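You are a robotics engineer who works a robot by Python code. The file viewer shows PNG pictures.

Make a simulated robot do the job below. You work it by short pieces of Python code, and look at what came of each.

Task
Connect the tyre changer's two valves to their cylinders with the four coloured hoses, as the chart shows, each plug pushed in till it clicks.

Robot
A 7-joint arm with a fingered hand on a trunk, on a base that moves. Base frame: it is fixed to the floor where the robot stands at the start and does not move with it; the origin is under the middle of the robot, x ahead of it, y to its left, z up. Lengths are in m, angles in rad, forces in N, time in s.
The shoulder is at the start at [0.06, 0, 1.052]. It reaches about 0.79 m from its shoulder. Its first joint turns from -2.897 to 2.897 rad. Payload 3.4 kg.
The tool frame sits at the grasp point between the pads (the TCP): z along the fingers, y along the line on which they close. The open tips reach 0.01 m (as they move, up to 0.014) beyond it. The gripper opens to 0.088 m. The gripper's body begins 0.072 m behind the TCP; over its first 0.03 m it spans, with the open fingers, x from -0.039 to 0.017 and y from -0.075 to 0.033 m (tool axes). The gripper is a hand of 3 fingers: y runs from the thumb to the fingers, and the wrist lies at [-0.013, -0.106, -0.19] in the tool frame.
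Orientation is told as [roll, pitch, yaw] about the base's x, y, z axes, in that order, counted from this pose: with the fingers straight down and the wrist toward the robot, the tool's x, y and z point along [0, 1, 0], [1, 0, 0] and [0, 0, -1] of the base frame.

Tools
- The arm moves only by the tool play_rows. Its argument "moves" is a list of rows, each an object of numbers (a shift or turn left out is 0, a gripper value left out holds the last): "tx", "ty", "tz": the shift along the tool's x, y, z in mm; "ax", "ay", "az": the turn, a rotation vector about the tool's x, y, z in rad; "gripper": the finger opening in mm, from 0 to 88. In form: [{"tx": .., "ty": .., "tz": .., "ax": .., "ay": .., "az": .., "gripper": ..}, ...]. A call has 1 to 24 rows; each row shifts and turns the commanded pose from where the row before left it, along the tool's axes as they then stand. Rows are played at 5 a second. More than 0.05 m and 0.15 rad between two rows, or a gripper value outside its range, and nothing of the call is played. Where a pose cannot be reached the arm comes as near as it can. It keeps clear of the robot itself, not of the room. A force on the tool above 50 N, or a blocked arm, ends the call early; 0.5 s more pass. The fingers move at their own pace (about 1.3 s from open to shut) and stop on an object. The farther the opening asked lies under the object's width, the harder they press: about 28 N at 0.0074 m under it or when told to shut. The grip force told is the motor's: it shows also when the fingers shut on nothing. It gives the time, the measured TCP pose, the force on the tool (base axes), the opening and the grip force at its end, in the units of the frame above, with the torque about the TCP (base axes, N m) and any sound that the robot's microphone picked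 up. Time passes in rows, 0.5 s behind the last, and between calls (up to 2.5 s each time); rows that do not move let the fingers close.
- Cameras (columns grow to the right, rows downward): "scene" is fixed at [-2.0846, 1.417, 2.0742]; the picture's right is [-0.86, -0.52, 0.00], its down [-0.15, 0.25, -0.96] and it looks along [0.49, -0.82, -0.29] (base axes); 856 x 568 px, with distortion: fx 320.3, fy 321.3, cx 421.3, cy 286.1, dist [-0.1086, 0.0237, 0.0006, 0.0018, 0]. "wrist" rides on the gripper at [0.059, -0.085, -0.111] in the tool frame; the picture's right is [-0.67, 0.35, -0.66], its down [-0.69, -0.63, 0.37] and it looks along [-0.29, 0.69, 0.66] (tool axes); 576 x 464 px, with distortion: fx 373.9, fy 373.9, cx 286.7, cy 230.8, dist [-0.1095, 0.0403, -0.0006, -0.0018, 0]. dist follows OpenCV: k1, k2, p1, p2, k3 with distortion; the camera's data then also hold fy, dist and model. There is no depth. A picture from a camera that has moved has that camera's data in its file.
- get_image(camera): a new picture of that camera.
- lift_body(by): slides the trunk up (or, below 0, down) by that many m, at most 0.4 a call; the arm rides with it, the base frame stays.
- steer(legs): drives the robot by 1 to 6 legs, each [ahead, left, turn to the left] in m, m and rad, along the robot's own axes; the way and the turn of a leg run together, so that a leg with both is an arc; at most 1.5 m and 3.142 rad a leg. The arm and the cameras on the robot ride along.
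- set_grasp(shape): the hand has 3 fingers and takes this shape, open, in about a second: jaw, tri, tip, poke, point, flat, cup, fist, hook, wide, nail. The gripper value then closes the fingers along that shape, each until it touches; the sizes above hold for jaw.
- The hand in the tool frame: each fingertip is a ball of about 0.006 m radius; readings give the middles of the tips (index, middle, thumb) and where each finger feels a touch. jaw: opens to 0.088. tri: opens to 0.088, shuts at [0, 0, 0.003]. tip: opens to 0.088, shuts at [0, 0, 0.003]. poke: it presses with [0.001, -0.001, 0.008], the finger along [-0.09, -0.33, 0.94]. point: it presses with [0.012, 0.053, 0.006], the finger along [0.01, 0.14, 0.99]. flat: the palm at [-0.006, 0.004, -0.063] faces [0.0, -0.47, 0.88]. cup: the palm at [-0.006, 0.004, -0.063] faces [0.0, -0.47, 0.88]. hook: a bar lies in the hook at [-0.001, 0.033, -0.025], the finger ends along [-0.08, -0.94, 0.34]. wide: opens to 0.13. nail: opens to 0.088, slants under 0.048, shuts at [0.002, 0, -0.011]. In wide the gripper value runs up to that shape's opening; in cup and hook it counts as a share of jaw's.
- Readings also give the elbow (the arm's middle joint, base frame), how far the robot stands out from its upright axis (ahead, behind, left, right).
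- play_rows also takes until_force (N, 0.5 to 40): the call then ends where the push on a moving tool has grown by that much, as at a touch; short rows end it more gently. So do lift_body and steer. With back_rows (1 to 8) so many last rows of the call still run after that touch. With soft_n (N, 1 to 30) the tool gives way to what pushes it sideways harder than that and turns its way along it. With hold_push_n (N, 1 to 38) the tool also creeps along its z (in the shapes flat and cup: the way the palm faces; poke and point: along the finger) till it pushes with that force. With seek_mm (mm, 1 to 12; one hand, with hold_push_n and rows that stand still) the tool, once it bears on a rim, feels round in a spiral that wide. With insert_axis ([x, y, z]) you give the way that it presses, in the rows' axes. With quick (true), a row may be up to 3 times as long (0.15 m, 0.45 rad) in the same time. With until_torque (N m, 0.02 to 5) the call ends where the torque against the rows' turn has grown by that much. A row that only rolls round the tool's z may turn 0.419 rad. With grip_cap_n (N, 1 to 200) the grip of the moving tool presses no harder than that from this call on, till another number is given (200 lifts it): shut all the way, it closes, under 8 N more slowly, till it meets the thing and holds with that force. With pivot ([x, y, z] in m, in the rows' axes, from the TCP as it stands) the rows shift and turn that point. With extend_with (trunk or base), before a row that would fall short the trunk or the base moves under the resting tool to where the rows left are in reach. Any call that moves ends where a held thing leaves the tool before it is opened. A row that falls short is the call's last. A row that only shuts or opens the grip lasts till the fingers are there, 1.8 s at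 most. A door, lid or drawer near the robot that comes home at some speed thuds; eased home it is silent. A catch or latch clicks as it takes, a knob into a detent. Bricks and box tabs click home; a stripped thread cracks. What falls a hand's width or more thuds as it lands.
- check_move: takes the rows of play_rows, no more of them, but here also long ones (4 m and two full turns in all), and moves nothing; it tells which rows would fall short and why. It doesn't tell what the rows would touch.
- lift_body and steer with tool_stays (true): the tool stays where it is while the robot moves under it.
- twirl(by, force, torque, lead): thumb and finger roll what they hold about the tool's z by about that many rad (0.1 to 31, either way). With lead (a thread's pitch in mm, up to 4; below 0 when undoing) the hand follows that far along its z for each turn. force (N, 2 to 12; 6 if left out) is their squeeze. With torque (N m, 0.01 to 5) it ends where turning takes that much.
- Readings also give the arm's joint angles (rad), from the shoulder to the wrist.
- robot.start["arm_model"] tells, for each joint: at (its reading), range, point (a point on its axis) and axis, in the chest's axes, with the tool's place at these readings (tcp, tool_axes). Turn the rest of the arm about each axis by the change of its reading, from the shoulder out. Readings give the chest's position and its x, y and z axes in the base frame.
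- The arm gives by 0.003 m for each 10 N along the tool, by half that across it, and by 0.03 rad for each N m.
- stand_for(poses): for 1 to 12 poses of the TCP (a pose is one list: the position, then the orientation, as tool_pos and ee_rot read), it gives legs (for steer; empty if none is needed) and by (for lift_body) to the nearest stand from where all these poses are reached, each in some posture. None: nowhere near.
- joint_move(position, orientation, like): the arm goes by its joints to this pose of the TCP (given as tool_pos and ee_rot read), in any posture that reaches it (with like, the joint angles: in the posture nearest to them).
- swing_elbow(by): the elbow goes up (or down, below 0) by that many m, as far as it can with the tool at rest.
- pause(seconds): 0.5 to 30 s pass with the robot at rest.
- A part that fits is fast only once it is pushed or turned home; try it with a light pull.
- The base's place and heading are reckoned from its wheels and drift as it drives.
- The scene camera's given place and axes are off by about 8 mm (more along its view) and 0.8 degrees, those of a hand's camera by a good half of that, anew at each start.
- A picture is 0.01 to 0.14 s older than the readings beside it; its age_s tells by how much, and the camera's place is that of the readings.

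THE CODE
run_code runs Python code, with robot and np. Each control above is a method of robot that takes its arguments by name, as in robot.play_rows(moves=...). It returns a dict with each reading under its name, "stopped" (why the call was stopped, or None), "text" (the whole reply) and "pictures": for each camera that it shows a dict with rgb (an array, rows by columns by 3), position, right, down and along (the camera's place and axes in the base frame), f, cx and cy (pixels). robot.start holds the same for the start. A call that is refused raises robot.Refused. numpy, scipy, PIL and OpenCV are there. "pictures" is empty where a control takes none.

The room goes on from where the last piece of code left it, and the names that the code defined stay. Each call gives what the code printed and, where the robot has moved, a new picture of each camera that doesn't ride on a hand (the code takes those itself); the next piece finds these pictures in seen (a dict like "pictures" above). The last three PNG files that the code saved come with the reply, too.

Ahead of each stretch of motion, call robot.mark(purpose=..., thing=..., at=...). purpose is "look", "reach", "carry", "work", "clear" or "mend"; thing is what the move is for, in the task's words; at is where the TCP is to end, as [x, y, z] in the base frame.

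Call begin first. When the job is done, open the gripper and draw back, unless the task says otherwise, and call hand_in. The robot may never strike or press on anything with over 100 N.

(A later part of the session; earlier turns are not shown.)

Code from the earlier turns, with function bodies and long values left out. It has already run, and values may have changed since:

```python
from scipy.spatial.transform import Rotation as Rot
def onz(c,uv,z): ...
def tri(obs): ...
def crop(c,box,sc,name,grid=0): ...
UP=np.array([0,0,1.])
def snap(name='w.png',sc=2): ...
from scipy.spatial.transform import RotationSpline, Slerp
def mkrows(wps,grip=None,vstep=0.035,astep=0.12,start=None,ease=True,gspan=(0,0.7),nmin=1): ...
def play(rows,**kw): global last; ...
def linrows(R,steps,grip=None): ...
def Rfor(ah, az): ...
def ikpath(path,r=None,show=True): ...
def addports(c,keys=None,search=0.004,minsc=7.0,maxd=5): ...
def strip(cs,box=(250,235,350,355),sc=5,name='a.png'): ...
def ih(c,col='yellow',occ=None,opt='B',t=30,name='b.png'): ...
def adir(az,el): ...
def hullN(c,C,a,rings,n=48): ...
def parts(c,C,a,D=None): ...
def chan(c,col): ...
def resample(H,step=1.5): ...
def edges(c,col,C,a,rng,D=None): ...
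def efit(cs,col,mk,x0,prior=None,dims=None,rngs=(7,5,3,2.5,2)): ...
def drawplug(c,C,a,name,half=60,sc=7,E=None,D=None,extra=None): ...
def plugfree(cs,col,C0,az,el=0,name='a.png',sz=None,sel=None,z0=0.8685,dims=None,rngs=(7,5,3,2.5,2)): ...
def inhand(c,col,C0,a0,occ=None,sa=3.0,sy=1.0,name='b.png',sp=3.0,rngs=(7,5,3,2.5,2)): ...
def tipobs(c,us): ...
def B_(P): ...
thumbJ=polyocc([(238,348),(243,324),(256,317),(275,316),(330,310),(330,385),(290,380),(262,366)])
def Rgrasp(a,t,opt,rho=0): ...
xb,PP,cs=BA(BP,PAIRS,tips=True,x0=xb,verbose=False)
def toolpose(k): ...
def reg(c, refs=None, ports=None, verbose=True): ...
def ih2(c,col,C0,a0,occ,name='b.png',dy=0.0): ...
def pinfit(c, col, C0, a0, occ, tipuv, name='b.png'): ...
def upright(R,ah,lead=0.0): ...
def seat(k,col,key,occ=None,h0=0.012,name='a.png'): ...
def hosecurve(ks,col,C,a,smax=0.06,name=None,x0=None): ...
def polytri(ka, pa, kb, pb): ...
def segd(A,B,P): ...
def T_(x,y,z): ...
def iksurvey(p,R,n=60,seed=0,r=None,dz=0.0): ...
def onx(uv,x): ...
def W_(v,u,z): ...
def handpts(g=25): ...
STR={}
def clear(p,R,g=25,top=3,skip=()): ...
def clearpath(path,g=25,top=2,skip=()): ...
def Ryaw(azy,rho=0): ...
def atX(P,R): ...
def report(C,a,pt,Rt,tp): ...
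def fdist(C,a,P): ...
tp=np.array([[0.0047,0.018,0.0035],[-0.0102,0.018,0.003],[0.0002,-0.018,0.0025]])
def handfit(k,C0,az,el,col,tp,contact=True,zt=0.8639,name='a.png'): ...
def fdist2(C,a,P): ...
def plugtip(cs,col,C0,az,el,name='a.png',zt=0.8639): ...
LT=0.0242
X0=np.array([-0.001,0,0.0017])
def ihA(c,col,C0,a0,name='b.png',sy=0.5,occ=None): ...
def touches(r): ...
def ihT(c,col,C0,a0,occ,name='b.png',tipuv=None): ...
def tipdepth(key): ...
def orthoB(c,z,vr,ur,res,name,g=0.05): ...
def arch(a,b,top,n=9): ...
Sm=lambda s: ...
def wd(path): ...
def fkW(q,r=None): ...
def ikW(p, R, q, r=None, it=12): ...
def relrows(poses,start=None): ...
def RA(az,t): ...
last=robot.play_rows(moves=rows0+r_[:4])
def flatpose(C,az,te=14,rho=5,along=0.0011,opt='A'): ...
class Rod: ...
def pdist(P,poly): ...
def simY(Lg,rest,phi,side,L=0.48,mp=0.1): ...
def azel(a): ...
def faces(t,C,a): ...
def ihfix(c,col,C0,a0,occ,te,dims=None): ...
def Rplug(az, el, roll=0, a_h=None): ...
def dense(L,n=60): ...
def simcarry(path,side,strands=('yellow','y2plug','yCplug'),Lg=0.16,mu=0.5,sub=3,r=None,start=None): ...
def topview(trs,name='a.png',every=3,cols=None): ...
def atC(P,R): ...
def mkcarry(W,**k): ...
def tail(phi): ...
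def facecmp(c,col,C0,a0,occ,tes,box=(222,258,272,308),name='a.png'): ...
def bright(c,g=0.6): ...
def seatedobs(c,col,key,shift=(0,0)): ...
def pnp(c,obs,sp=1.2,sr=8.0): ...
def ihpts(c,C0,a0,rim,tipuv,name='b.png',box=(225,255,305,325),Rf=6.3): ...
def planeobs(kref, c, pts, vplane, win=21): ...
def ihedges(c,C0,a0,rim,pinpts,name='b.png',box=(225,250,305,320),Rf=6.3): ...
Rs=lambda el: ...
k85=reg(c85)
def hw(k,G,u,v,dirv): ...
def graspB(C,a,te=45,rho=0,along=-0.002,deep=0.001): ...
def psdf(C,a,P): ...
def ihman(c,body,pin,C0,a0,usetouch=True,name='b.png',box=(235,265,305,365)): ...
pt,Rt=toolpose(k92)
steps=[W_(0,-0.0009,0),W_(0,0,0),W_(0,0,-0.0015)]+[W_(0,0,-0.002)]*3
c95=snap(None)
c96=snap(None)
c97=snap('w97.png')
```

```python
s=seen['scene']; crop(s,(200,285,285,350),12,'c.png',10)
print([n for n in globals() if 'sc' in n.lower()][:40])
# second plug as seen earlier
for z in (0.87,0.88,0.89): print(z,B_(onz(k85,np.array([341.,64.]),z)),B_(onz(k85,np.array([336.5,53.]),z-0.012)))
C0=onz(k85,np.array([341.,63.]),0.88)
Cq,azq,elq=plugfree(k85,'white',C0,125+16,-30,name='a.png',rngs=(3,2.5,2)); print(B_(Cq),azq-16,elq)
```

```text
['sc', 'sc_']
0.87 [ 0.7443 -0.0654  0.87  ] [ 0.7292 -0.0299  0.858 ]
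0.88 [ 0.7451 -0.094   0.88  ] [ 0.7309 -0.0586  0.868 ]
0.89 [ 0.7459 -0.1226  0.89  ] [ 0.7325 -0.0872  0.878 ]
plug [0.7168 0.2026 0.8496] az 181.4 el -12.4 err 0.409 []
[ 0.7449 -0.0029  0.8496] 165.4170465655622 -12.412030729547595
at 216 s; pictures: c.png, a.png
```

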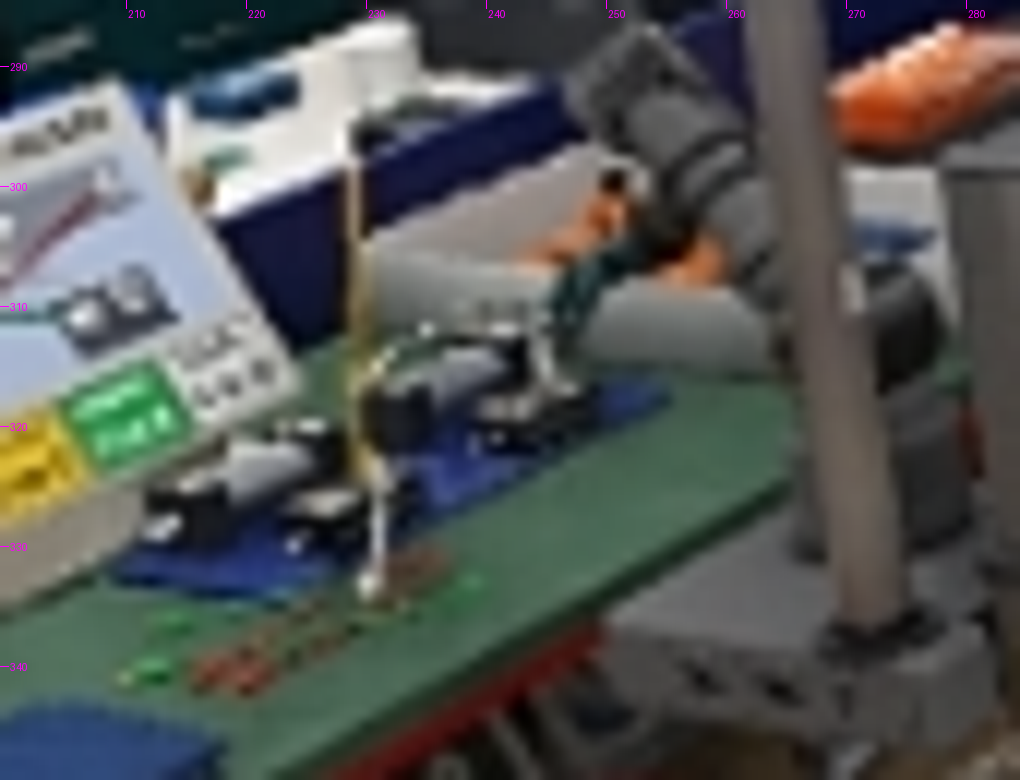

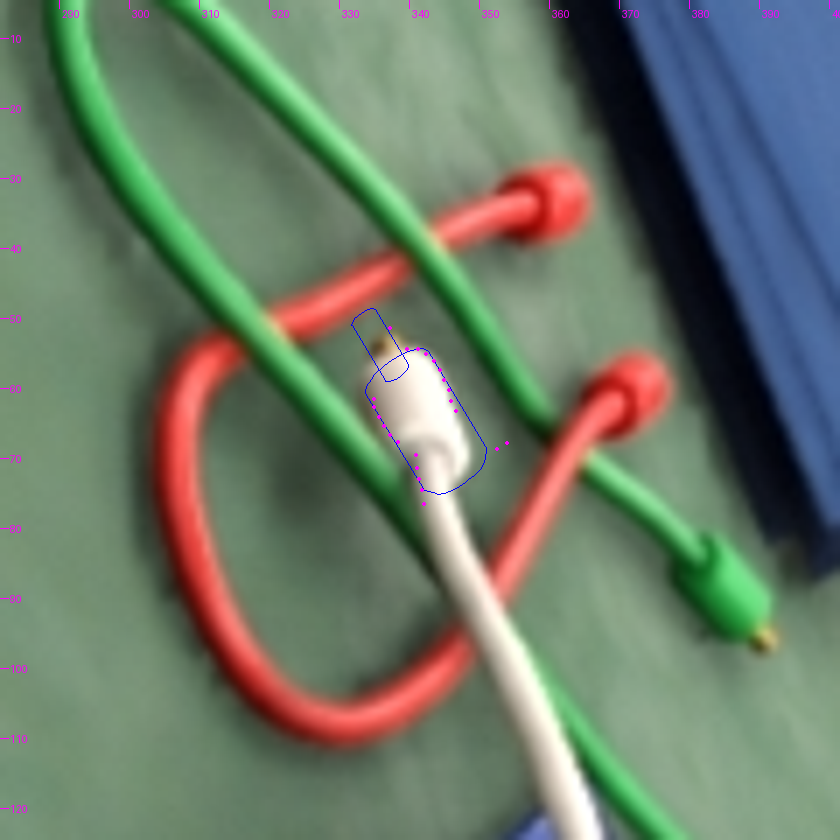

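```python
addports(c97,['p3','D'],maxd=12); k97=reg(c97); pt,Rt=toolpose(k97)
STR['w4plug']=(np.array([PP['p4'],PP['p4']+UP*0.025]),0.007)
STR['white']=(np.array([W_(0.856,-0.40,0.93),W_(0.856,-0.40,0.955),W_(0.86,-0.37,0.975),W_(0.865,-0.32,0.975),W_(0.865,-0.26,0.95),W_(0.845,-0.215,0.912),W_(0.81,-0.175,0.908),W_(0.77,-0.13,0.893)]),0.003)
an=adir(125+16,-28); Cn=W_(0.75,-0.105,0.883)
Rg=Rgrasp(an,40,'A',0); pg=Cn+0.0008*an-Rg@X0
iksurvey(pg,Rg,n=40)
sl=Slerp([0,1],Rot.from_matrix([Rt,Rg]))
wp=[(pt-Rt[:,2]*0.028,Rt),(W_(0.80,-0.41,0.985),sl(0.15).as_matrix()),(W_(0.76,-0.27,0.985),sl(0.55).as_matrix()),(pg-Rg[:,2]*0.05,Rg)]
rows=mkrows(wp,start=(pt,Rt),vstep=0.03,astep=0.12); path=mkrows.path
print(len(rows)); ikpath(path); clearpath(path,28); wd(path)
```

```text
p3 [171.8 321.3] [ 1.3 -0.5] 8.83 10.4 True
D [342.4 147.2] [0.  0.5] 8.82 9.7 True
reg [-0.5 -0.1  0.3  0.8 -1.3  1. ] [312, 301, 304, 126] 2 tool [ 0.9299 -0.1548  0.9355] read [ 0.9281 -0.1545  0.9357]
[-0.13  0.25 -0.    2.26  1.34  0.45 -1.61] margin 0.31 elbow [ 0.53 -0.09  1.3 ] wrist [ 0.72 -0.01  1.07]
[-0.55  0.27 -0.44  2.26  1.44  0.55 -1.64] margin 0.31 elbow [ 0.52 -0.07  1.3 ] wrist [ 0.72 -0.01  1.07]
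[ 0.35  0.28  0.5   2.26  1.19  0.35 -1.52] margin 0.31 elbow [ 0.54 -0.12  1.29] wrist [ 0.72 -0.01  1.07]
[ 1.15  1.22  1.52  2.26  1.62 -0.66 -2.5 ] margin 0.31 elbow [ 0.62 -0.3   1.14] wrist [ 0.72 -0.01  1.07]
[-0.99  0.39 -0.92  2.26  1.56  0.7  -1.66] margin 0.31 elbow [ 0.5  -0.03  1.29] wrist [ 0.72 -0.01  1.07]
[ 0.71  0.38  0.89  2.26  0.88  0.23 -1.29] margin 0.31 elbow [ 0.56 -0.16  1.29] wrist [ 0.72 -0.01  1.07]
[ 0.86  0.46  1.05  2.26  0.48  0.18 -0.94] margin 0.31 elbow [ 0.57 -0.18  1.28] wrist [ 0.72 -0.01  1.07]
[-2.01 -1.05 -1.68  2.26  1.74 -0.51 -2.53] margin 0.31 elbow [ 0.61 -0.28  1.18] wrist [ 0.72 -0.01  1.07]
[ 0.93  0.54  1.15  2.26  0.02  0.16 -0.53] margin 0.31 elbow [ 0.57 -0.19  1.27] wrist [ 0.72 -0.01  1.07]
[-0.26  0.25 -0.14  2.26 -1.77 -0.48  1.52] margin 0.31 elbow [ 0.52 -0.09  1.3 ] wrist [ 0.72 -0.01  1.07]
[ 1.82 -0.75  1.82  2.26  1.77  1.05 -1.62] margin 0.31 elbow [0.47 0.05 1.24] wrist [ 0.72 -0.01  1.07]
[-1.28  0.67 -1.26  2.26 -1.42 -0.98  1.5 ] margin 0.31 elbow [0.47 0.04 1.25] wrist [ 0.72 -0.01  1.07]
[ 1.08  0.8   1.35  2.26 -1.09  0.3   0.44] margin 0.31 elbow [ 0.6  -0.25  1.23] wrist [ 0.72 -0.01  1.07]
[-2.22 -0.52 -2.01  2.26  0.12  0.16 -0.62] margin 0.31 elbow [ 0.57 -0.19  1.27] wrist [ 0.72 -0.01  1.07]
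[ 1.81 -0.79  1.8   2.26 -1.35 -1.09  1.53] margin 0.31 elbow [0.46 0.06 1.23] wrist [ 0.72 -0.01  1.07]
[-2.15 -0.6  -1.93  2.26 -0.41  0.17 -0.13] margin 0.31 elbow [ 0.58 -0.21  1.26] wrist [ 0.72 -0.01  1.07]
[ 2.39 -0.31  2.48  2.26  1.49  0.6  -1.66] margin 0.08 elbow [ 0.51 -0.05  1.29] wrist [ 0.72 -0.01  1.07]
[ 0.98  0.6   1.21  2.26  2.77 -0.17  2.97] margin 0.04 elbow [ 0.58 -0.21  1.26] wrist [ 0.72 -0.01  1.07]
[-2.16 -0.6  -1.93  2.26  2.75 -0.17  2.99] margin 0.01 elbow [ 0.58 -0.21  1.26] wrist [ 0.72 -0.01  1.07]
16
[ 0.07  0.76 -0.82  1.64 -1.6  -1.25  2.3 ] 0.0 0.0 elbow [ 0.64 -0.11  1.22] wrist [ 0.84 -0.3   1.09]
[ 0.09  0.73 -0.82  1.61 -1.65 -1.27  2.31] 0.0 0.0 elbow [ 0.63 -0.12  1.23] wrist [ 0.84 -0.31  1.1 ]
[ 0.06  0.64 -0.86  1.69 -1.71 -1.29  2.24] 0.0 0.0 elbow [ 0.61 -0.12  1.25] wrist [ 0.82 -0.31  1.12]
[ 0.01  0.56 -0.91  1.78 -1.77 -1.31  2.15] 0.0 0.0 elbow [ 0.6  -0.12  1.26] wrist [ 0.8  -0.31  1.13]
[-0.05  0.51 -0.94  1.85 -1.81 -1.3   2.06] 0.0 0.0 elbow [ 0.58 -0.11  1.27] wrist [ 0.79 -0.3   1.14]
[-0.16  0.44 -0.99  1.93 -1.84 -1.26  2.  ] 0.0 0.0 elbow [ 0.57 -0.1   1.28] wrist [ 0.78 -0.28  1.14]
[-0.32  0.37 -1.06  2.02 -1.87 -1.2   1.95] 0.0 0.0 elbow [ 0.55 -0.09  1.29] wrist [ 0.77 -0.25  1.14]
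[-0.51  0.3  -1.15  2.09 -1.9  -1.13  1.93] 0.0 0.0 elbow [ 0.52 -0.09  1.3 ] wrist [ 0.76 -0.22  1.14]
[-0.71  0.24 -1.25  2.14 -1.93 -1.05  1.92] 0.0 0.0 elbow [ 0.51 -0.09  1.3 ] wrist [ 0.76 -0.19  1.15]
[-0.92  0.2  -1.37  2.18 -1.95 -0.99  1.9 ] 0.0 0.0 elbow [ 0.49 -0.09  1.31] wrist [ 0.75 -0.16  1.15]
[-1.12  0.23 -1.5   2.21 -1.92 -0.97  1.86] 0.0 0.0 elbow [ 0.48 -0.07  1.31] wrist [ 0.75 -0.14  1.15]
[-1.24  0.33 -1.56  2.23 -1.83 -1.    1.8 ] 0.0 0.0 elbow [ 0.48 -0.05  1.3 ] wrist [ 0.74 -0.11  1.14]
[-1.31  0.4  -1.55  2.24 -1.77 -1.    1.75] 0.0 0.0 elbow [ 0.47 -0.03  1.29] wrist [ 0.74 -0.08  1.14]
[-1.35  0.44 -1.49  2.24 -1.72 -0.97  1.71] 0.0 0.0 elbow [ 0.47 -0.02  1.29] wrist [ 0.73 -0.05  1.13]
[-1.35  0.47 -1.42  2.22 -1.69 -0.93  1.68] 0.0 0.0 elbow [ 0.47 -0.01  1.28] wrist [ 0.73 -0.03  1.12]
[-1.35  0.48 -1.38  2.21 -1.68 -0.91  1.66] 0.0 0.0 elbow [ 0.46 -0.    1.28] wrist [ 0.73 -0.01  1.12]
[ 0.8499 -0.4169  0.9446] [(np.float64(14.0), 'w4plug', 'index'), (np.float64(14.4), 'white', 'index')]
[ 0.8464 -0.4243  0.9598] [(np.float64(18.9), 'white', 'index'), (np.float64(26.6), 'w4plug', 'index')]
[ 0.8228 -0.4172  0.9776] [(np.float64(20.9), 'white', 'index'), (np.float64(35.1), 'w4plug', 'middle')]
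[ 0.7978 -0.4091  0.985 ] [(np.float64(38.1), 'white', 'index'), (np.float64(49.4), 'w4plug', 'middle')]
[ 0.7837 -0.3947  0.985 ] [(np.float64(43.1), 'white', 'middle'), (np.float64(55.7), 'w4plug', 'middle')]
[ 0.7742 -0.3697  0.985 ] [(np.float64(42.2), 'white', 'middle'), (np.float64(61.3), 'w4plug', 'middle')]
[ 0.768  -0.3386  0.985 ] [(np.float64(45.0), 'white', 'middle'), (np.float64(70.8), 'V34', 'middle')]
[ 0.7639 -0.3059  0.985 ] [(np.float64(51.6), 'white', 'middle'), (np.float64(73.6), 'V34', 'middle')]
[ 0.7607 -0.2757  0.985 ] [(np.float64(59.1), 'white', 'middle'), (np.float64(79.6), 'yellow', 'index')]
[ 0.7576 -0.2497  0.9838] [(np.float64(62.7), 'yellow', 'index'), (np.float64(67.3), 'white', 'middle')]
[ 0.755  -0.2238  0.9791] [(np.float64(54.8), 'yellow', 'middle'), (np.float64(73.1), 'white', 'middle')]
[ 0.7533 -0.1979  0.9715] [(np.float64(50.7), 'yellow', 'middle'), (np.float64(62.0), 'white', 'middle')]
[ 0.7525 -0.1719  0.9615] [(np.float64(48.7), 'white', 'middle'), (np.float64(56.4), 'yellow', 'palm')]
[ 0.7528 -0.146   0.9499] [(np.float64(37.8), 'white', 'middle'), (np.float64(52.6), 'V12', 'middle')]
[ 0.7541 -0.124   0.9392] [(np.float64(32.7), 'white', 'middle'), (np.float64(45.0), 'V12', 'middle')]
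[ 0.7552 -0.1124  0.9334] [(np.float64(32.6), 'white', 'middle'), (np.float64(44.0), 'V12', 'middle')]
wrist-shoulder [0.442, 0.447, 0.433, 0.416, 0.402, 0.384, 0.366, 0.35, 0.338, 0.33, 0.323, 0.318, 0.315, 0.316, 0.319, 0.322]
at 216 s; pictures: none, as the robot has not moved
```

```python
robot.mark(purpose='clear',thing='white hose plug in port 4',at=[float(x) for x in wp[1][0]])
r0=linrows(Rt,[W_(0,0,-0.004)],grip=28)+[dict(gripper=28)]
wp1=[(pt-Rt[:,2]*0.028,Rt),(W_(0.80,-0.415,0.985),sl(0.15).as_matrix()),(W_(0.755,-0.23,0.975),sl(0.7).as_matrix())]
rows=r0+mkrows(wp1,start=(pt,Rt),vstep=0.03,astep=0.12); clearpath(mkrows.path[:5],28)
print(robot.check_move(moves=rows)['text'])
play(rows,until_force=14)
c98=snap('w98.png')
```

```text
[ 0.8501 -0.416   0.9442] [(np.float64(13.3), 'w4plug', 'index'), (np.float64(13.8), 'white', 'index')]
[ 0.8468 -0.4252  0.9588] [(np.float64(19.8), 'white', 'index'), (np.float64(26.7), 'w4plug', 'index')]
[ 0.8248 -0.4213  0.9764] [(np.float64(22.0), 'white', 'index'), (np.float64(36.1), 'w4plug', 'middle')]
[ 0.7997 -0.4149  0.985 ] [(np.float64(38.6), 'white', 'index'), (np.float64(50.3), 'w4plug', 'middle')]
[ 0.7845 -0.4067  0.985 ] [(np.float64(46.8), 'white', 'index'), (np.float64(57.6), 'w4plug', 'middle')]
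every row is in reach
fingertips at the last pose, as now bent (base frame): [[0.791, -0.003, 0.971], [0.792, -0.019, 0.969], [0.784, -0.015, 0.972]]
stopped None
time_s 228.4
tool_pos [0.7877, -0.0133, 0.9736]
ee_rot [0.392, -0.008, 0.596]
contact_force [0.8, -0.4, 0.3]
moment [-0.03, -0.02, 0.02]
finger_gap 0.0296
grasp_force 0.1
fingertips [[0.0048, 0.0198, 0.003], [-0.0091, 0.0203, 0.0032], [-0.0001, -0.0209, 0.0022]]
joint angles [-0.637, 0.087, -0.977, 2.196, -2.059, -0.852, 1.894]
elbow [0.4848, -0.1147, 1.3134]
   joints allow a turn about the tool's z of: [0.349, -5.411]
   robot x, y, heading: [0.3829, -0.1507, 0.276]
   chest position: [0.378, -0.1472, 1.0522]
at 228 s; pictures: scene, w98.png
```

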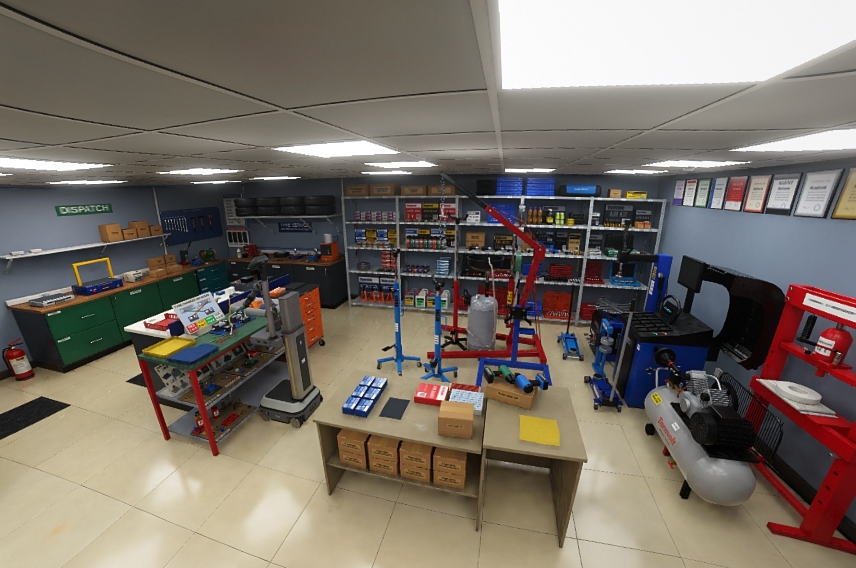

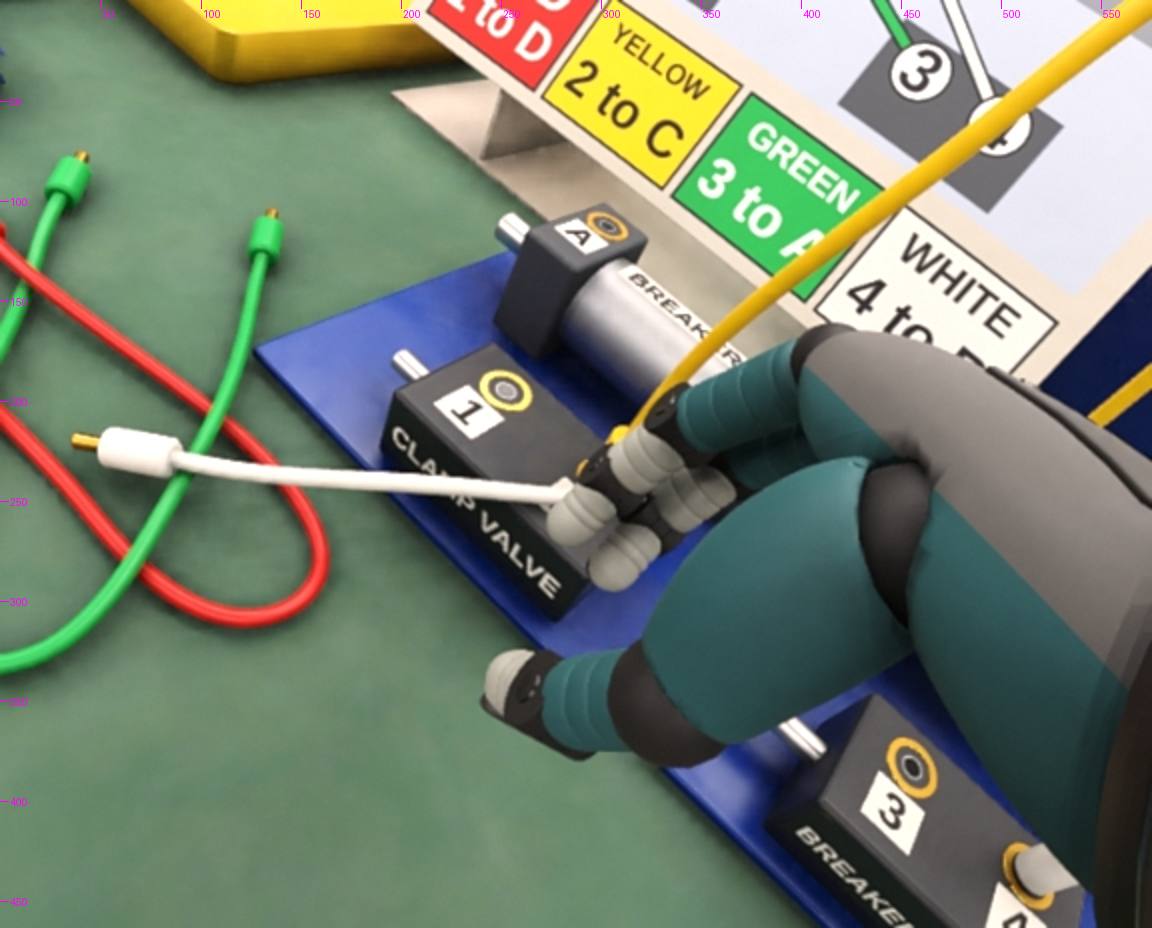

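```python
addports(c98,['p1','A','p3'],maxd=12); k98=reg(c98); pt,Rt=toolpose(k98)
C0=onz(k98,np.array([70.,226.]),0.885)
for el in (-15,-30):
    Cq,azq,elq=plugfree(k98,'white',C0,125+16,el,name='a.png',rngs=(4,3,2.5,2)); print(B_(Cq),azq-16,elq,'tip',B_(Cq+LT*adir(azq,elq)))
print(tri([(k98,np.array([70.,226.])),(k85,np.array([341.,63.]))]))
print(B_(tri([(k98,np.array([70.,226.])),(k85,np.array([341.,63.]))])[0]))
```

```text
p1 [252.5 194.8] [-0.5 -1.2] 8.78 9.8 True
A [303.1 112.6] [-0.7 -0.6] 8.69 9.4 True
p3 [455.7 383.2] [-1.5 -2.3] 8.83 11.0 True
reg [-1.1 -0.8  0.1 -0.7 -1.7 -1.4] [119, 150, 90, 125] 3 tool [ 0.7892 -0.0135  0.9751] read [ 0.7877 -0.0133  0.9736]
plug [0.7393 0.1189 0.8808] az 137.0 el -14.7 err 0.198 []
[ 0.7435 -0.0895  0.8808] 121.00175496219407 -14.68168902423244 tip [ 0.7314 -0.0694  0.8747]
plug [0.7393 0.1188 0.881 ] az 136.8 el -14.9 err 0.184 []
[ 0.7434 -0.0896  0.881 ] 120.84024691459783 -14.882676370472531 tip [ 0.7314 -0.0695  0.8747]
(array([0.73928059, 0.12085354, 0.87819399]), [array([ 0.1, -0.1]), array([-0., -0.])])
[ 0.744  -0.0876  0.8782]
at 228 s; pictures: a.png
```

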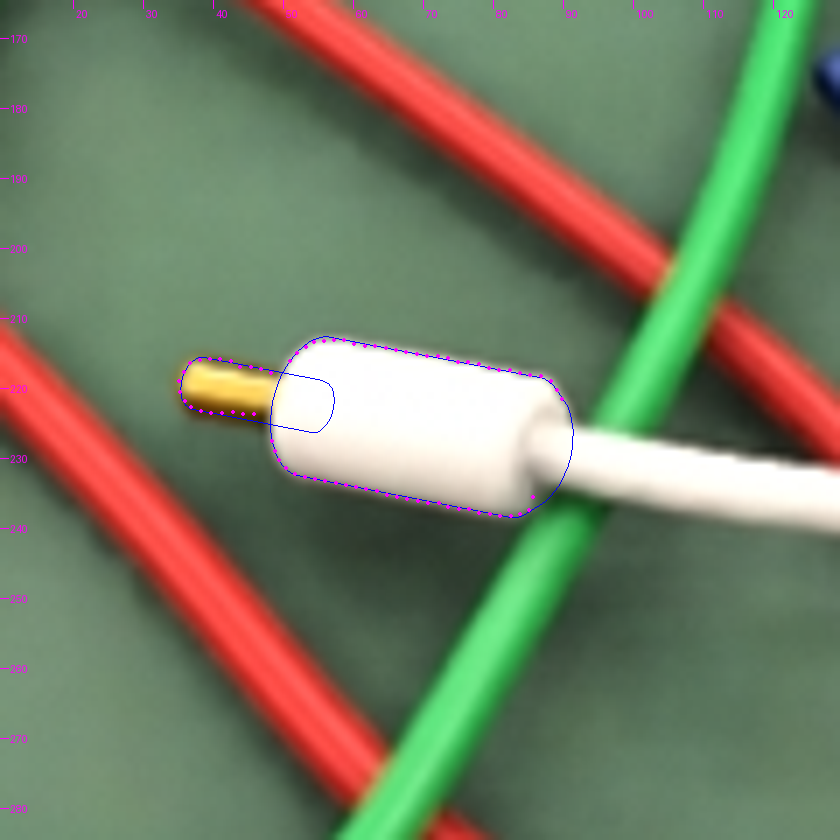

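```python
def strand(k,pts,z):
    pts=np.array(pts,float); z=np.broadcast_to(z,len(pts)); return np.array([onz(k,p,zz) for p,zz in zip(pts,z)])
gfar=strand(k98,[(130,130),(122,170),(107,210),(88,243),(66,283),(35,320),(0,332)],[0.868,0.867,0.8703,0.8703,0.8703,0.866,0.8645])
redU=strand(k98,[(0,122),(50,164),(106,207),(145,244),(160,275),(150,299),(122,309),(90,299),(66,280),(30,236),(0,207)],[0.869]+[0.8645]*10)
print(np.array([B_(P) for P in gfar])); print(np.array([B_(P) for P in redU]))
STR['gfar']=(gfar,0.0029); STR['redU']=(redU,0.0029); STR.pop('white',None)
Cn=(Cq+W_(0.744,-0.0876,0.8782))/2; an=adir(azq,elq)
for te in (34,40,45):
  for rho in (-6,0,6):
    Rg=Rgrasp(an,te,'A',rho); pg=Cn+0.0008*an-Rg@X0
    print(te,rho,[(float(a),b,c) for a,b,c in clear(pg,Rg,22,3)],[(float(a),b,c) for a,b,c in clear(pg,Rg,6,2)])
report(Cn,an,pg,Rg,tp)
```

```text
[[ 0.8459 -0.0106  0.868 ]
 [ 0.8108 -0.05    0.867 ]
 [ 0.7754 -0.0827  0.8703]
 [ 0.7485 -0.101   0.8703]
 [ 0.7212 -0.12    0.8703]
 [ 0.6956 -0.1294  0.866 ]
 [ 0.6781 -0.1242  0.8645]]
[[ 0.7578  0.0394  0.869 ]
 [ 0.7682 -0.0163  0.8645]
 [ 0.7792 -0.0757  0.8645]
 [ 0.7823 -0.1199  0.8645]
 [ 0.7745 -0.1473  0.8645]
 [ 0.7574 -0.1582  0.8645]
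 [ 0.739  -0.1532  0.8645]
 [ 0.7277 -0.1354  0.8645]
 [ 0.7237 -0.1149  0.8645]
 [ 0.7234 -0.072   0.8645]
 [ 0.7198 -0.0393  0.8645]]
34 -6 [(-4.3, 'gfar', 'middle'), (5.7, 'table', 'middle'), (7.8, 'redU', 'thumb')] [(-3.2, 'gfar', 'middle'), (6.6, 'table', 'middle')]
34 0 [(-2.8, 'gfar', 'middle'), (6.1, 'redU', 'thumb'), (7.4, 'table', 'middle')] [(-2.4, 'gfar', 'middle'), (7.4, 'table', 'middle')]
34 6 [(-1.1, 'gfar', 'middle'), (4.4, 'redU', 'thumb'), (9.2, 'table', 'middle')] [(-1.7, 'gfar', 'middle'), (8.4, 'redU', 'thumb')]
40 -6 [(-4.4, 'gfar', 'middle'), (4.9, 'table', 'middle'), (7.8, 'redU', 'middle')] [(-3.4, 'gfar', 'middle'), (5.7, 'table', 'middle')]
40 0 [(-3.0, 'gfar', 'middle'), (6.2, 'redU', 'thumb'), (6.5, 'table', 'middle')] [(-2.7, 'gfar', 'middle'), (6.5, 'table', 'middle')]
40 6 [(-1.5, 'gfar', 'middle'), (4.5, 'redU', 'thumb'), (8.3, 'table', 'middle')] [(-2.0, 'gfar', 'middle'), (7.5, 'table', 'middle')]
45 -6 [(-4.2, 'gfar', 'middle'), (4.1, 'table', 'middle'), (6.9, 'redU', 'middle')] [(-3.2, 'gfar', 'middle'), (5.0, 'table', 'middle')]
45 0 [(-3.0, 'gfar', 'middle'), (5.8, 'table', 'middle'), (6.2, 'redU', 'thumb')] [(-2.7, 'gfar', 'middle'), (5.8, 'table', 'middle')]
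45 6 [(-1.7, 'gfar', 'middle'), (4.6, 'redU', 'thumb'), (7.6, 'table', 'middle')] [(-2.1, 'gfar', 'middle'), (6.8, 'table', 'middle')]
 tool C [-1.6  0.   1.1] a [0.707 0.    0.707] t_eff 45.0
   index along 6.1 dist 18.2 deep -2.8
   middle along -4.8 dist 19.5 deep 7.4
   thumb along 2.2 dist 18.0 deep -0.3
at 228 s; pictures: none, as the robot has not moved
```

```python
Rg=Rgrasp(an,38,'A',12); pg=Cn+0.0008*an-Rg@X0
print([(float(a),b,c) for a,b,c in clear(pg,Rg,21,3)],[(float(a),b,c) for a,b,c in clear(pg,Rg,6,2)])
sl=Slerp([0,1],Rot.from_matrix([Rt,Rg]))
wp=[(pg-Rg[:,2]*0.06+W_(0,-0.01,0),sl(0.75).as_matrix()),(pg-Rg[:,2]*0.024,Rg)]
rows=mkrows(wp,start=(pt,Rt),grip=22,gspan=(0.1,1),vstep=0.025,astep=0.1); path=mkrows.path
print(len(rows)); ikpath(path+[(pg,Rg)]); clearpath(path[::2],24); wd(path+[(pg,Rg)])
ck=robot.check_move(moves=rows)['text']; print(ck)
```

```text
[(0.2, 'gfar', 'middle'), (3.3, 'redU', 'thumb'), (8.0, 'table', 'thumb')] [(-1.0, 'gfar', 'middle'), (7.9, 'redU', 'thumb')]
9
[-0.7   0.08 -1.01  2.21 -2.04 -0.84  1.88] 0.0 0.0 elbow [ 0.48 -0.12  1.31] wrist [ 0.74 -0.14  1.14]
[-0.75  0.07 -1.01  2.23 -2.   -0.81  1.84] 0.0 0.0 elbow [ 0.48 -0.12  1.31] wrist [ 0.74 -0.12  1.14]
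[-0.79  0.08 -1.    2.26 -1.92 -0.8   1.77] 0.0 0.0 elbow [ 0.48 -0.11  1.31] wrist [ 0.73 -0.11  1.13]
[-0.82  0.11 -0.99  2.28 -1.82 -0.8   1.68] 0.0 0.0 elbow [ 0.48 -0.1   1.31] wrist [ 0.73 -0.09  1.12]
[-0.83  0.16 -0.96  2.3  -1.72 -0.82  1.58] 0.0 0.0 elbow [ 0.49 -0.09  1.31] wrist [ 0.73 -0.08  1.1 ]
[-0.82  0.21 -0.92  2.31 -1.61 -0.85  1.49] 0.0 0.0 elbow [ 0.49 -0.08  1.3 ] wrist [ 0.72 -0.07  1.09]
[-0.81  0.27 -0.87  2.32 -1.51 -0.89  1.39] 0.0 0.0 elbow [ 0.5  -0.06  1.3 ] wrist [ 0.72 -0.06  1.08]
[-0.77  0.33 -0.82  2.32 -1.42 -0.93  1.3 ] 0.0 0.0 elbow [ 0.51 -0.05  1.29] wrist [ 0.72 -0.05  1.06]
[-0.75  0.37 -0.78  2.32 -1.37 -0.95  1.25] 0.0 0.0 elbow [ 0.52 -0.04  1.29] wrist [ 0.72 -0.05  1.05]
[-0.72  0.44 -0.71  2.32 -1.27 -0.96  1.17] 0.0 0.0 elbow [ 0.53 -0.03  1.28] wrist [ 0.71 -0.04  1.03]
[ 0.7541 -0.2199  0.9745] [(np.float64(54.4), 'yellow', 'middle'), (np.float64(71.1), 'V12', 'middle')]
[ 0.7512 -0.1801  0.966 ] [(np.float64(56.9), 'yellow', 'middle'), (np.float64(66.5), 'V12', 'middle')]
[ 0.7483 -0.1436  0.9487] [(np.float64(56.7), 'V12', 'middle'), (np.float64(65.6), 'yellow', 'palm')]
[ 0.7458 -0.1135  0.926 ] [(np.float64(41.8), 'gfar', 'thumb'), (np.float64(47.0), 'V12', 'middle')]
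[ 0.7444 -0.0981  0.903 ] [(np.float64(18.3), 'gfar', 'thumb'), (np.float64(23.9), 'redU', 'thumb')]
wrist-shoulder [0.32, 0.314, 0.308, 0.302, 0.298, 0.295, 0.293, 0.293, 0.293, 0.293]
every row is in reach
fingertips at the last pose, as now bent (base frame): [[0.749, 0.13, 0.905], [0.76, 0.123, 0.9], [0.727, 0.096, 0.896]]
at 228 s; pictures: scene
```

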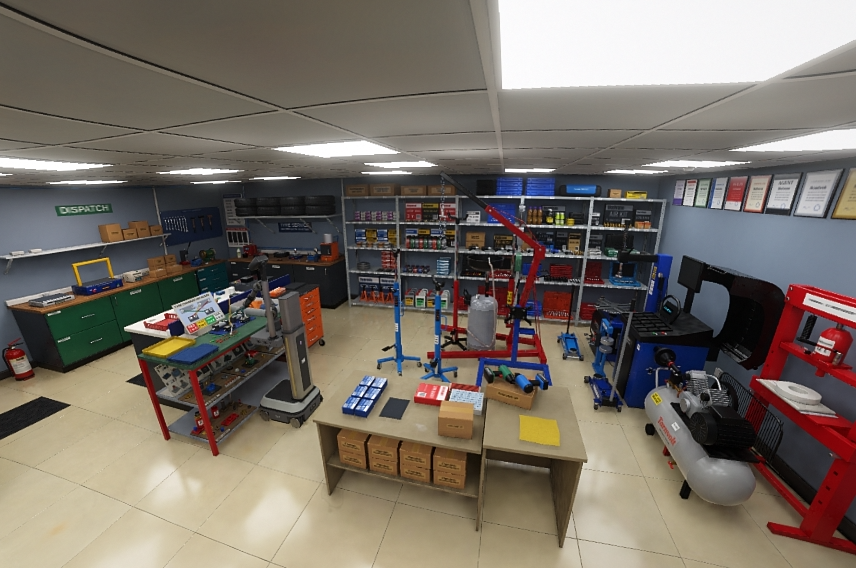

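```python
robot.mark(purpose='reach',thing="white hose's second plug",at=[float(x) for x in pg])
play(rows)
c99=snap('w99.png'); addports(c99,['p1','A'],maxd=12); k99=reg(c99); pt,Rt=toolpose(k99); k99['occ']=thumbJ
C1,az1,el1=plugfree(k99,'white',Cn,azq,elq,name='a.png',rngs=(6,4,3,2.5,2)); print(B_(C1),az1-16,el1)
C2,az2,el2=plugfree([k98,k99],'white',C1,az1,el1,name=None,rngs=(3,2.5,2),dims=['R']); print(B_(C2),az2-16,el2)
```

```text
stopped None
time_s 230.7
tool_pos [0.7415, 0.1113, 0.9019]
ee_rot [0.402, -0.201, 0.873]
contact_force [0.5, 1.0, -0.1]
moment [0.0, 0.01, 0.03]
finger_gap 0.0208
grasp_force 0.1
fingertips [[0.0052, 0.017, 0.0046], [-0.0097, 0.0176, 0.0043], [-0.0005, -0.018, 0.0011]]
joint angles [-0.717, 0.361, -0.745, 2.327, -1.374, -0.942, 1.237]
elbow [0.52, -0.0459, 1.2903]
   joints allow a turn about the tool's z of: [0.698, -5.236]
   robot x, y, heading: [0.3829, -0.1507, 0.276]
   chest position: [0.378, -0.147, 1.0517]
p1 [475.5 318.5] [0.7 6.3] 8.5 1.7 False
A [504.4 214.4] [ 4.1 -4.2] 10.03 3.5 False
reg [ 0.  -1.5 -0.  -1.9  0.6 -0.4] [96, 21, 51, 19] 0 tool [0.7417 0.1098 0.902 ] read [0.7415 0.1113 0.9019]
plug [0.7381 0.1221 0.8773] az 137.1 el -14.8 err 0.186 []
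[ 0.7432 -0.0861  0.8773] 121.09303524348536 -14.803108716743624
plug [0.7401 0.1246 0.8738] az 138.2 el -13.5 err 0.249 [6.98]
[ 0.7457 -0.0842  0.8738] 122.20285944665181 -13.47723638892003
at 231 s; pictures: scene, w99.png, a.png
```

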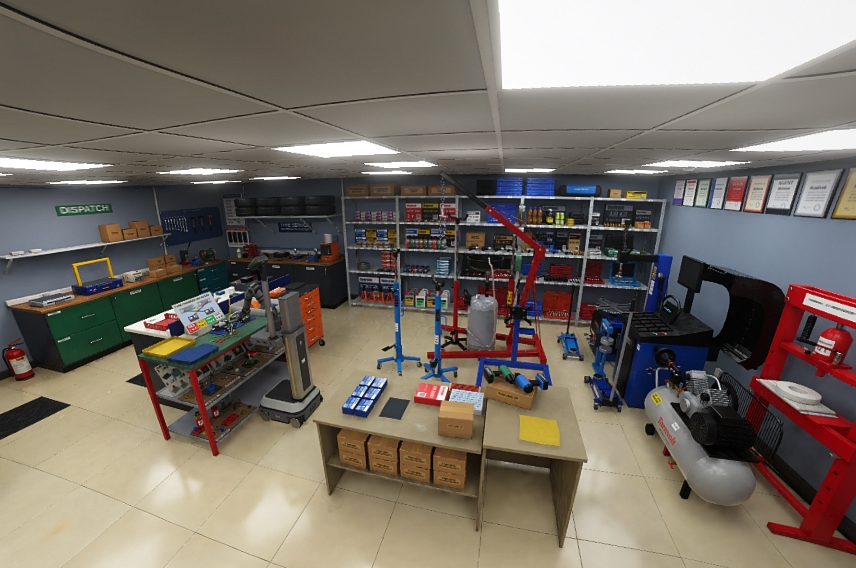

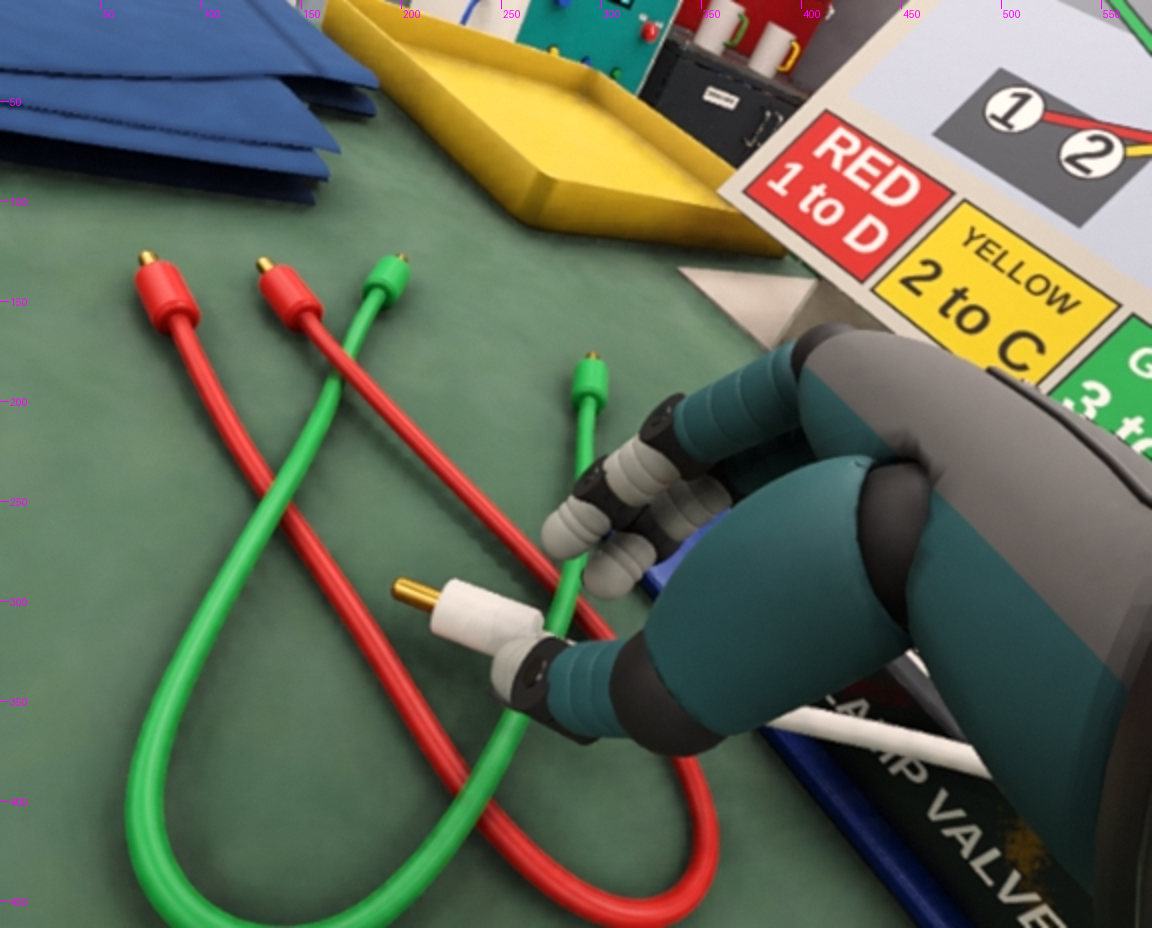

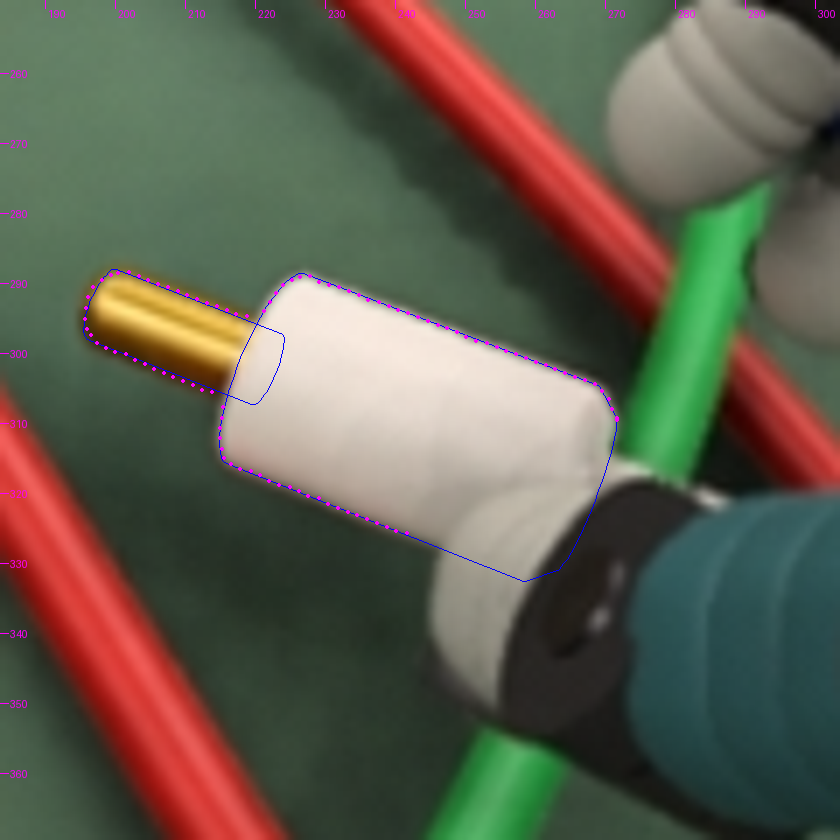

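```python
for ks in ([k85,k99],[k85,k98,k99]):
    C2,az2,el2=plugfree(ks,'white',C1,az1,el1,name=None,rngs=(3,2.5,2)); print(B_(C2),az2-16,el2)
P,e=tri([(k85,np.array([336.8,53.8])),(k98,np.array([35.8,219.3])),(k99,np.array([197.4,293.]))]); print('tip',B_(P),e, B_(C1+LT*adir(az1,el1)))
# crossings green over red as checks on the registration
for a_,b_,c_ in (((319.5,51.5),(66.5,280.5),(237,398)),((None),(106.5,207.5),(285,293))):
    obs=[(k,np.array(u,float)) for k,u in ((k85,a_),(k98,b_),(k99,c_)) if u is not None]; P,e=tri(obs); print(B_(P),e)
for u in ((288,280),(283,300),(278,315),(257,358),(247,380),(237,398)): print(u,B_(onz(k99,np.array(u,float),0.8703)))
```

```text
plug [0.7389 0.1232 0.8759] az 137.5 el -14.6 err 0.256 []
[ 0.7443 -0.0853  0.8759] 121.5091953416042 -14.604632065909906
plug [0.7393 0.1236 0.8753] az 136.5 el -15.6 err 0.299 []
[ 0.7447 -0.085   0.8753] 120.48597850297585 -15.597336342883642
tip [ 0.7319 -0.0651  0.87  ] [array([-0.3, -0.2]), array([ 0.1, -0.1]), array([ 0.4, -0.4])] [ 0.7311 -0.0661  0.8711]
[ 0.7227 -0.1183  0.8714] [array([-2.3, -1.3]), array([ 0.1, -1.5]), array([ 4., -3.])]
[ 0.7751 -0.0824  0.8734] [array([-0. , -0.2]), array([-0. ,  0.3])]
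(288, 280) [ 0.7863 -0.0735  0.8703]
(283, 300) [ 0.7739 -0.0842  0.8703]
(278, 315) [ 0.7648 -0.0912  0.8703]
(257, 358) [ 0.7398 -0.1068  0.8703]
(247, 380) [ 0.7294 -0.1137  0.8703]
(237, 398) [ 0.7211 -0.1184  0.8703]
at 231 s; pictures: none, as the robot has not moved
```

```python
Cn=W_(0.744,-0.0853,0.876); an=adir(121+16,-15)
tp2=np.array(last['fingertips'])
Rg=Rgrasp(an,39,'A',4); pg=Cn+0.0008*an-Rg@X0
report(Cn,an,pg,Rg,tp); print([(float(a),b,c) for a,b,c in clear(pg,Rg,21,4)])
rows=mkrows([(pg-Rg[:,2]*0.012,Rg),(pg,Rg)],start=(pt,Rt),vstep=0.008,astep=0.08); print(len(rows))
play(rows,until_force=3)
c100=snap('w100.png'); k100=reg(c100); pt,Rt=toolpose(k100); k100['occ']=thumbJ
C1,az1,el1=plugfree(k100,'white',Cn,137,-15,name='a.png',rngs=(5,3,2.5,2)); print(B_(C1),az1-16,el1)
report(C1,adir(az1,el1),pt,Rt,tp); report(Cn,an,pt,Rt,tp)
```

```text
tool C [-1.6 -0.   1.2] a [0.777 0.    0.629] t_eff 39.0
   index along 6.4 dist 18.1 deep -2.2
   middle along -5.5 dist 19.2 deep 6.8
   thumb along 2.2 dist 18.0 deep -0.1
[(-1.6, 'gfar', 'middle'), (2.0, 'redU', 'thumb'), (4.3, 'table', 'middle'), (29.3, 'plate', 'middle')]
6
stopped None
time_s 232.4
tool_pos [0.7377, 0.1259, 0.877]
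ee_rot [0.419, -0.069, 0.843]
contact_force [0.0, -1.2, -0.5]
moment [-0.04, 0.01, 0.01]
finger_gap 0.0208
grasp_force 0.1
fingertips [[0.0052, 0.017, 0.0046], [-0.0097, 0.0176, 0.0043], [-0.0005, -0.018, 0.0011]]
joint angles [-0.75, 0.44, -0.7, 2.255, -1.419, -0.86, 1.414]
elbow [0.5232, -0.0266, 1.2788]
   joints allow a turn about the tool's z of: [0.524, -5.411]
   robot x, y, heading: [0.3829, -0.1507, 0.276]
   chest position: [0.378, -0.1469, 1.0517]
reg [ 0.5 -0.4 -0.8 -2.6  0.  -1.1] [196, 72, 9] 0 tool [0.738  0.1258 0.8775] read [0.7377 0.1259 0.877 ]
plug [0.7379 0.1225 0.8769] az 136.9 el -15.1 err 0.191 []
[ 0.743  -0.0857  0.8769] 120.88168882921119 -15.130841296111978
 tool C [-2.1 -2.6 -0.5] a [0.775 0.005 0.632] t_eff 39.2
   index along 7.9 dist 20.6 deep -1.3
   middle along -4.0 dist 22.0 deep 7.8
   thumb along 3.6 dist 15.4 deep 0.8
 tool C [-2.7 -1.7  0.3] a [0.776 0.003 0.63 ] t_eff 39.1
   index along 7.8 dist 19.8 deep -2.2
   middle along -4.1 dist 20.8 deep 6.8
   thumb along 3.6 dist 16.4 deep -0.1
at 232 s; pictures: scene, w100.png, a.png
```

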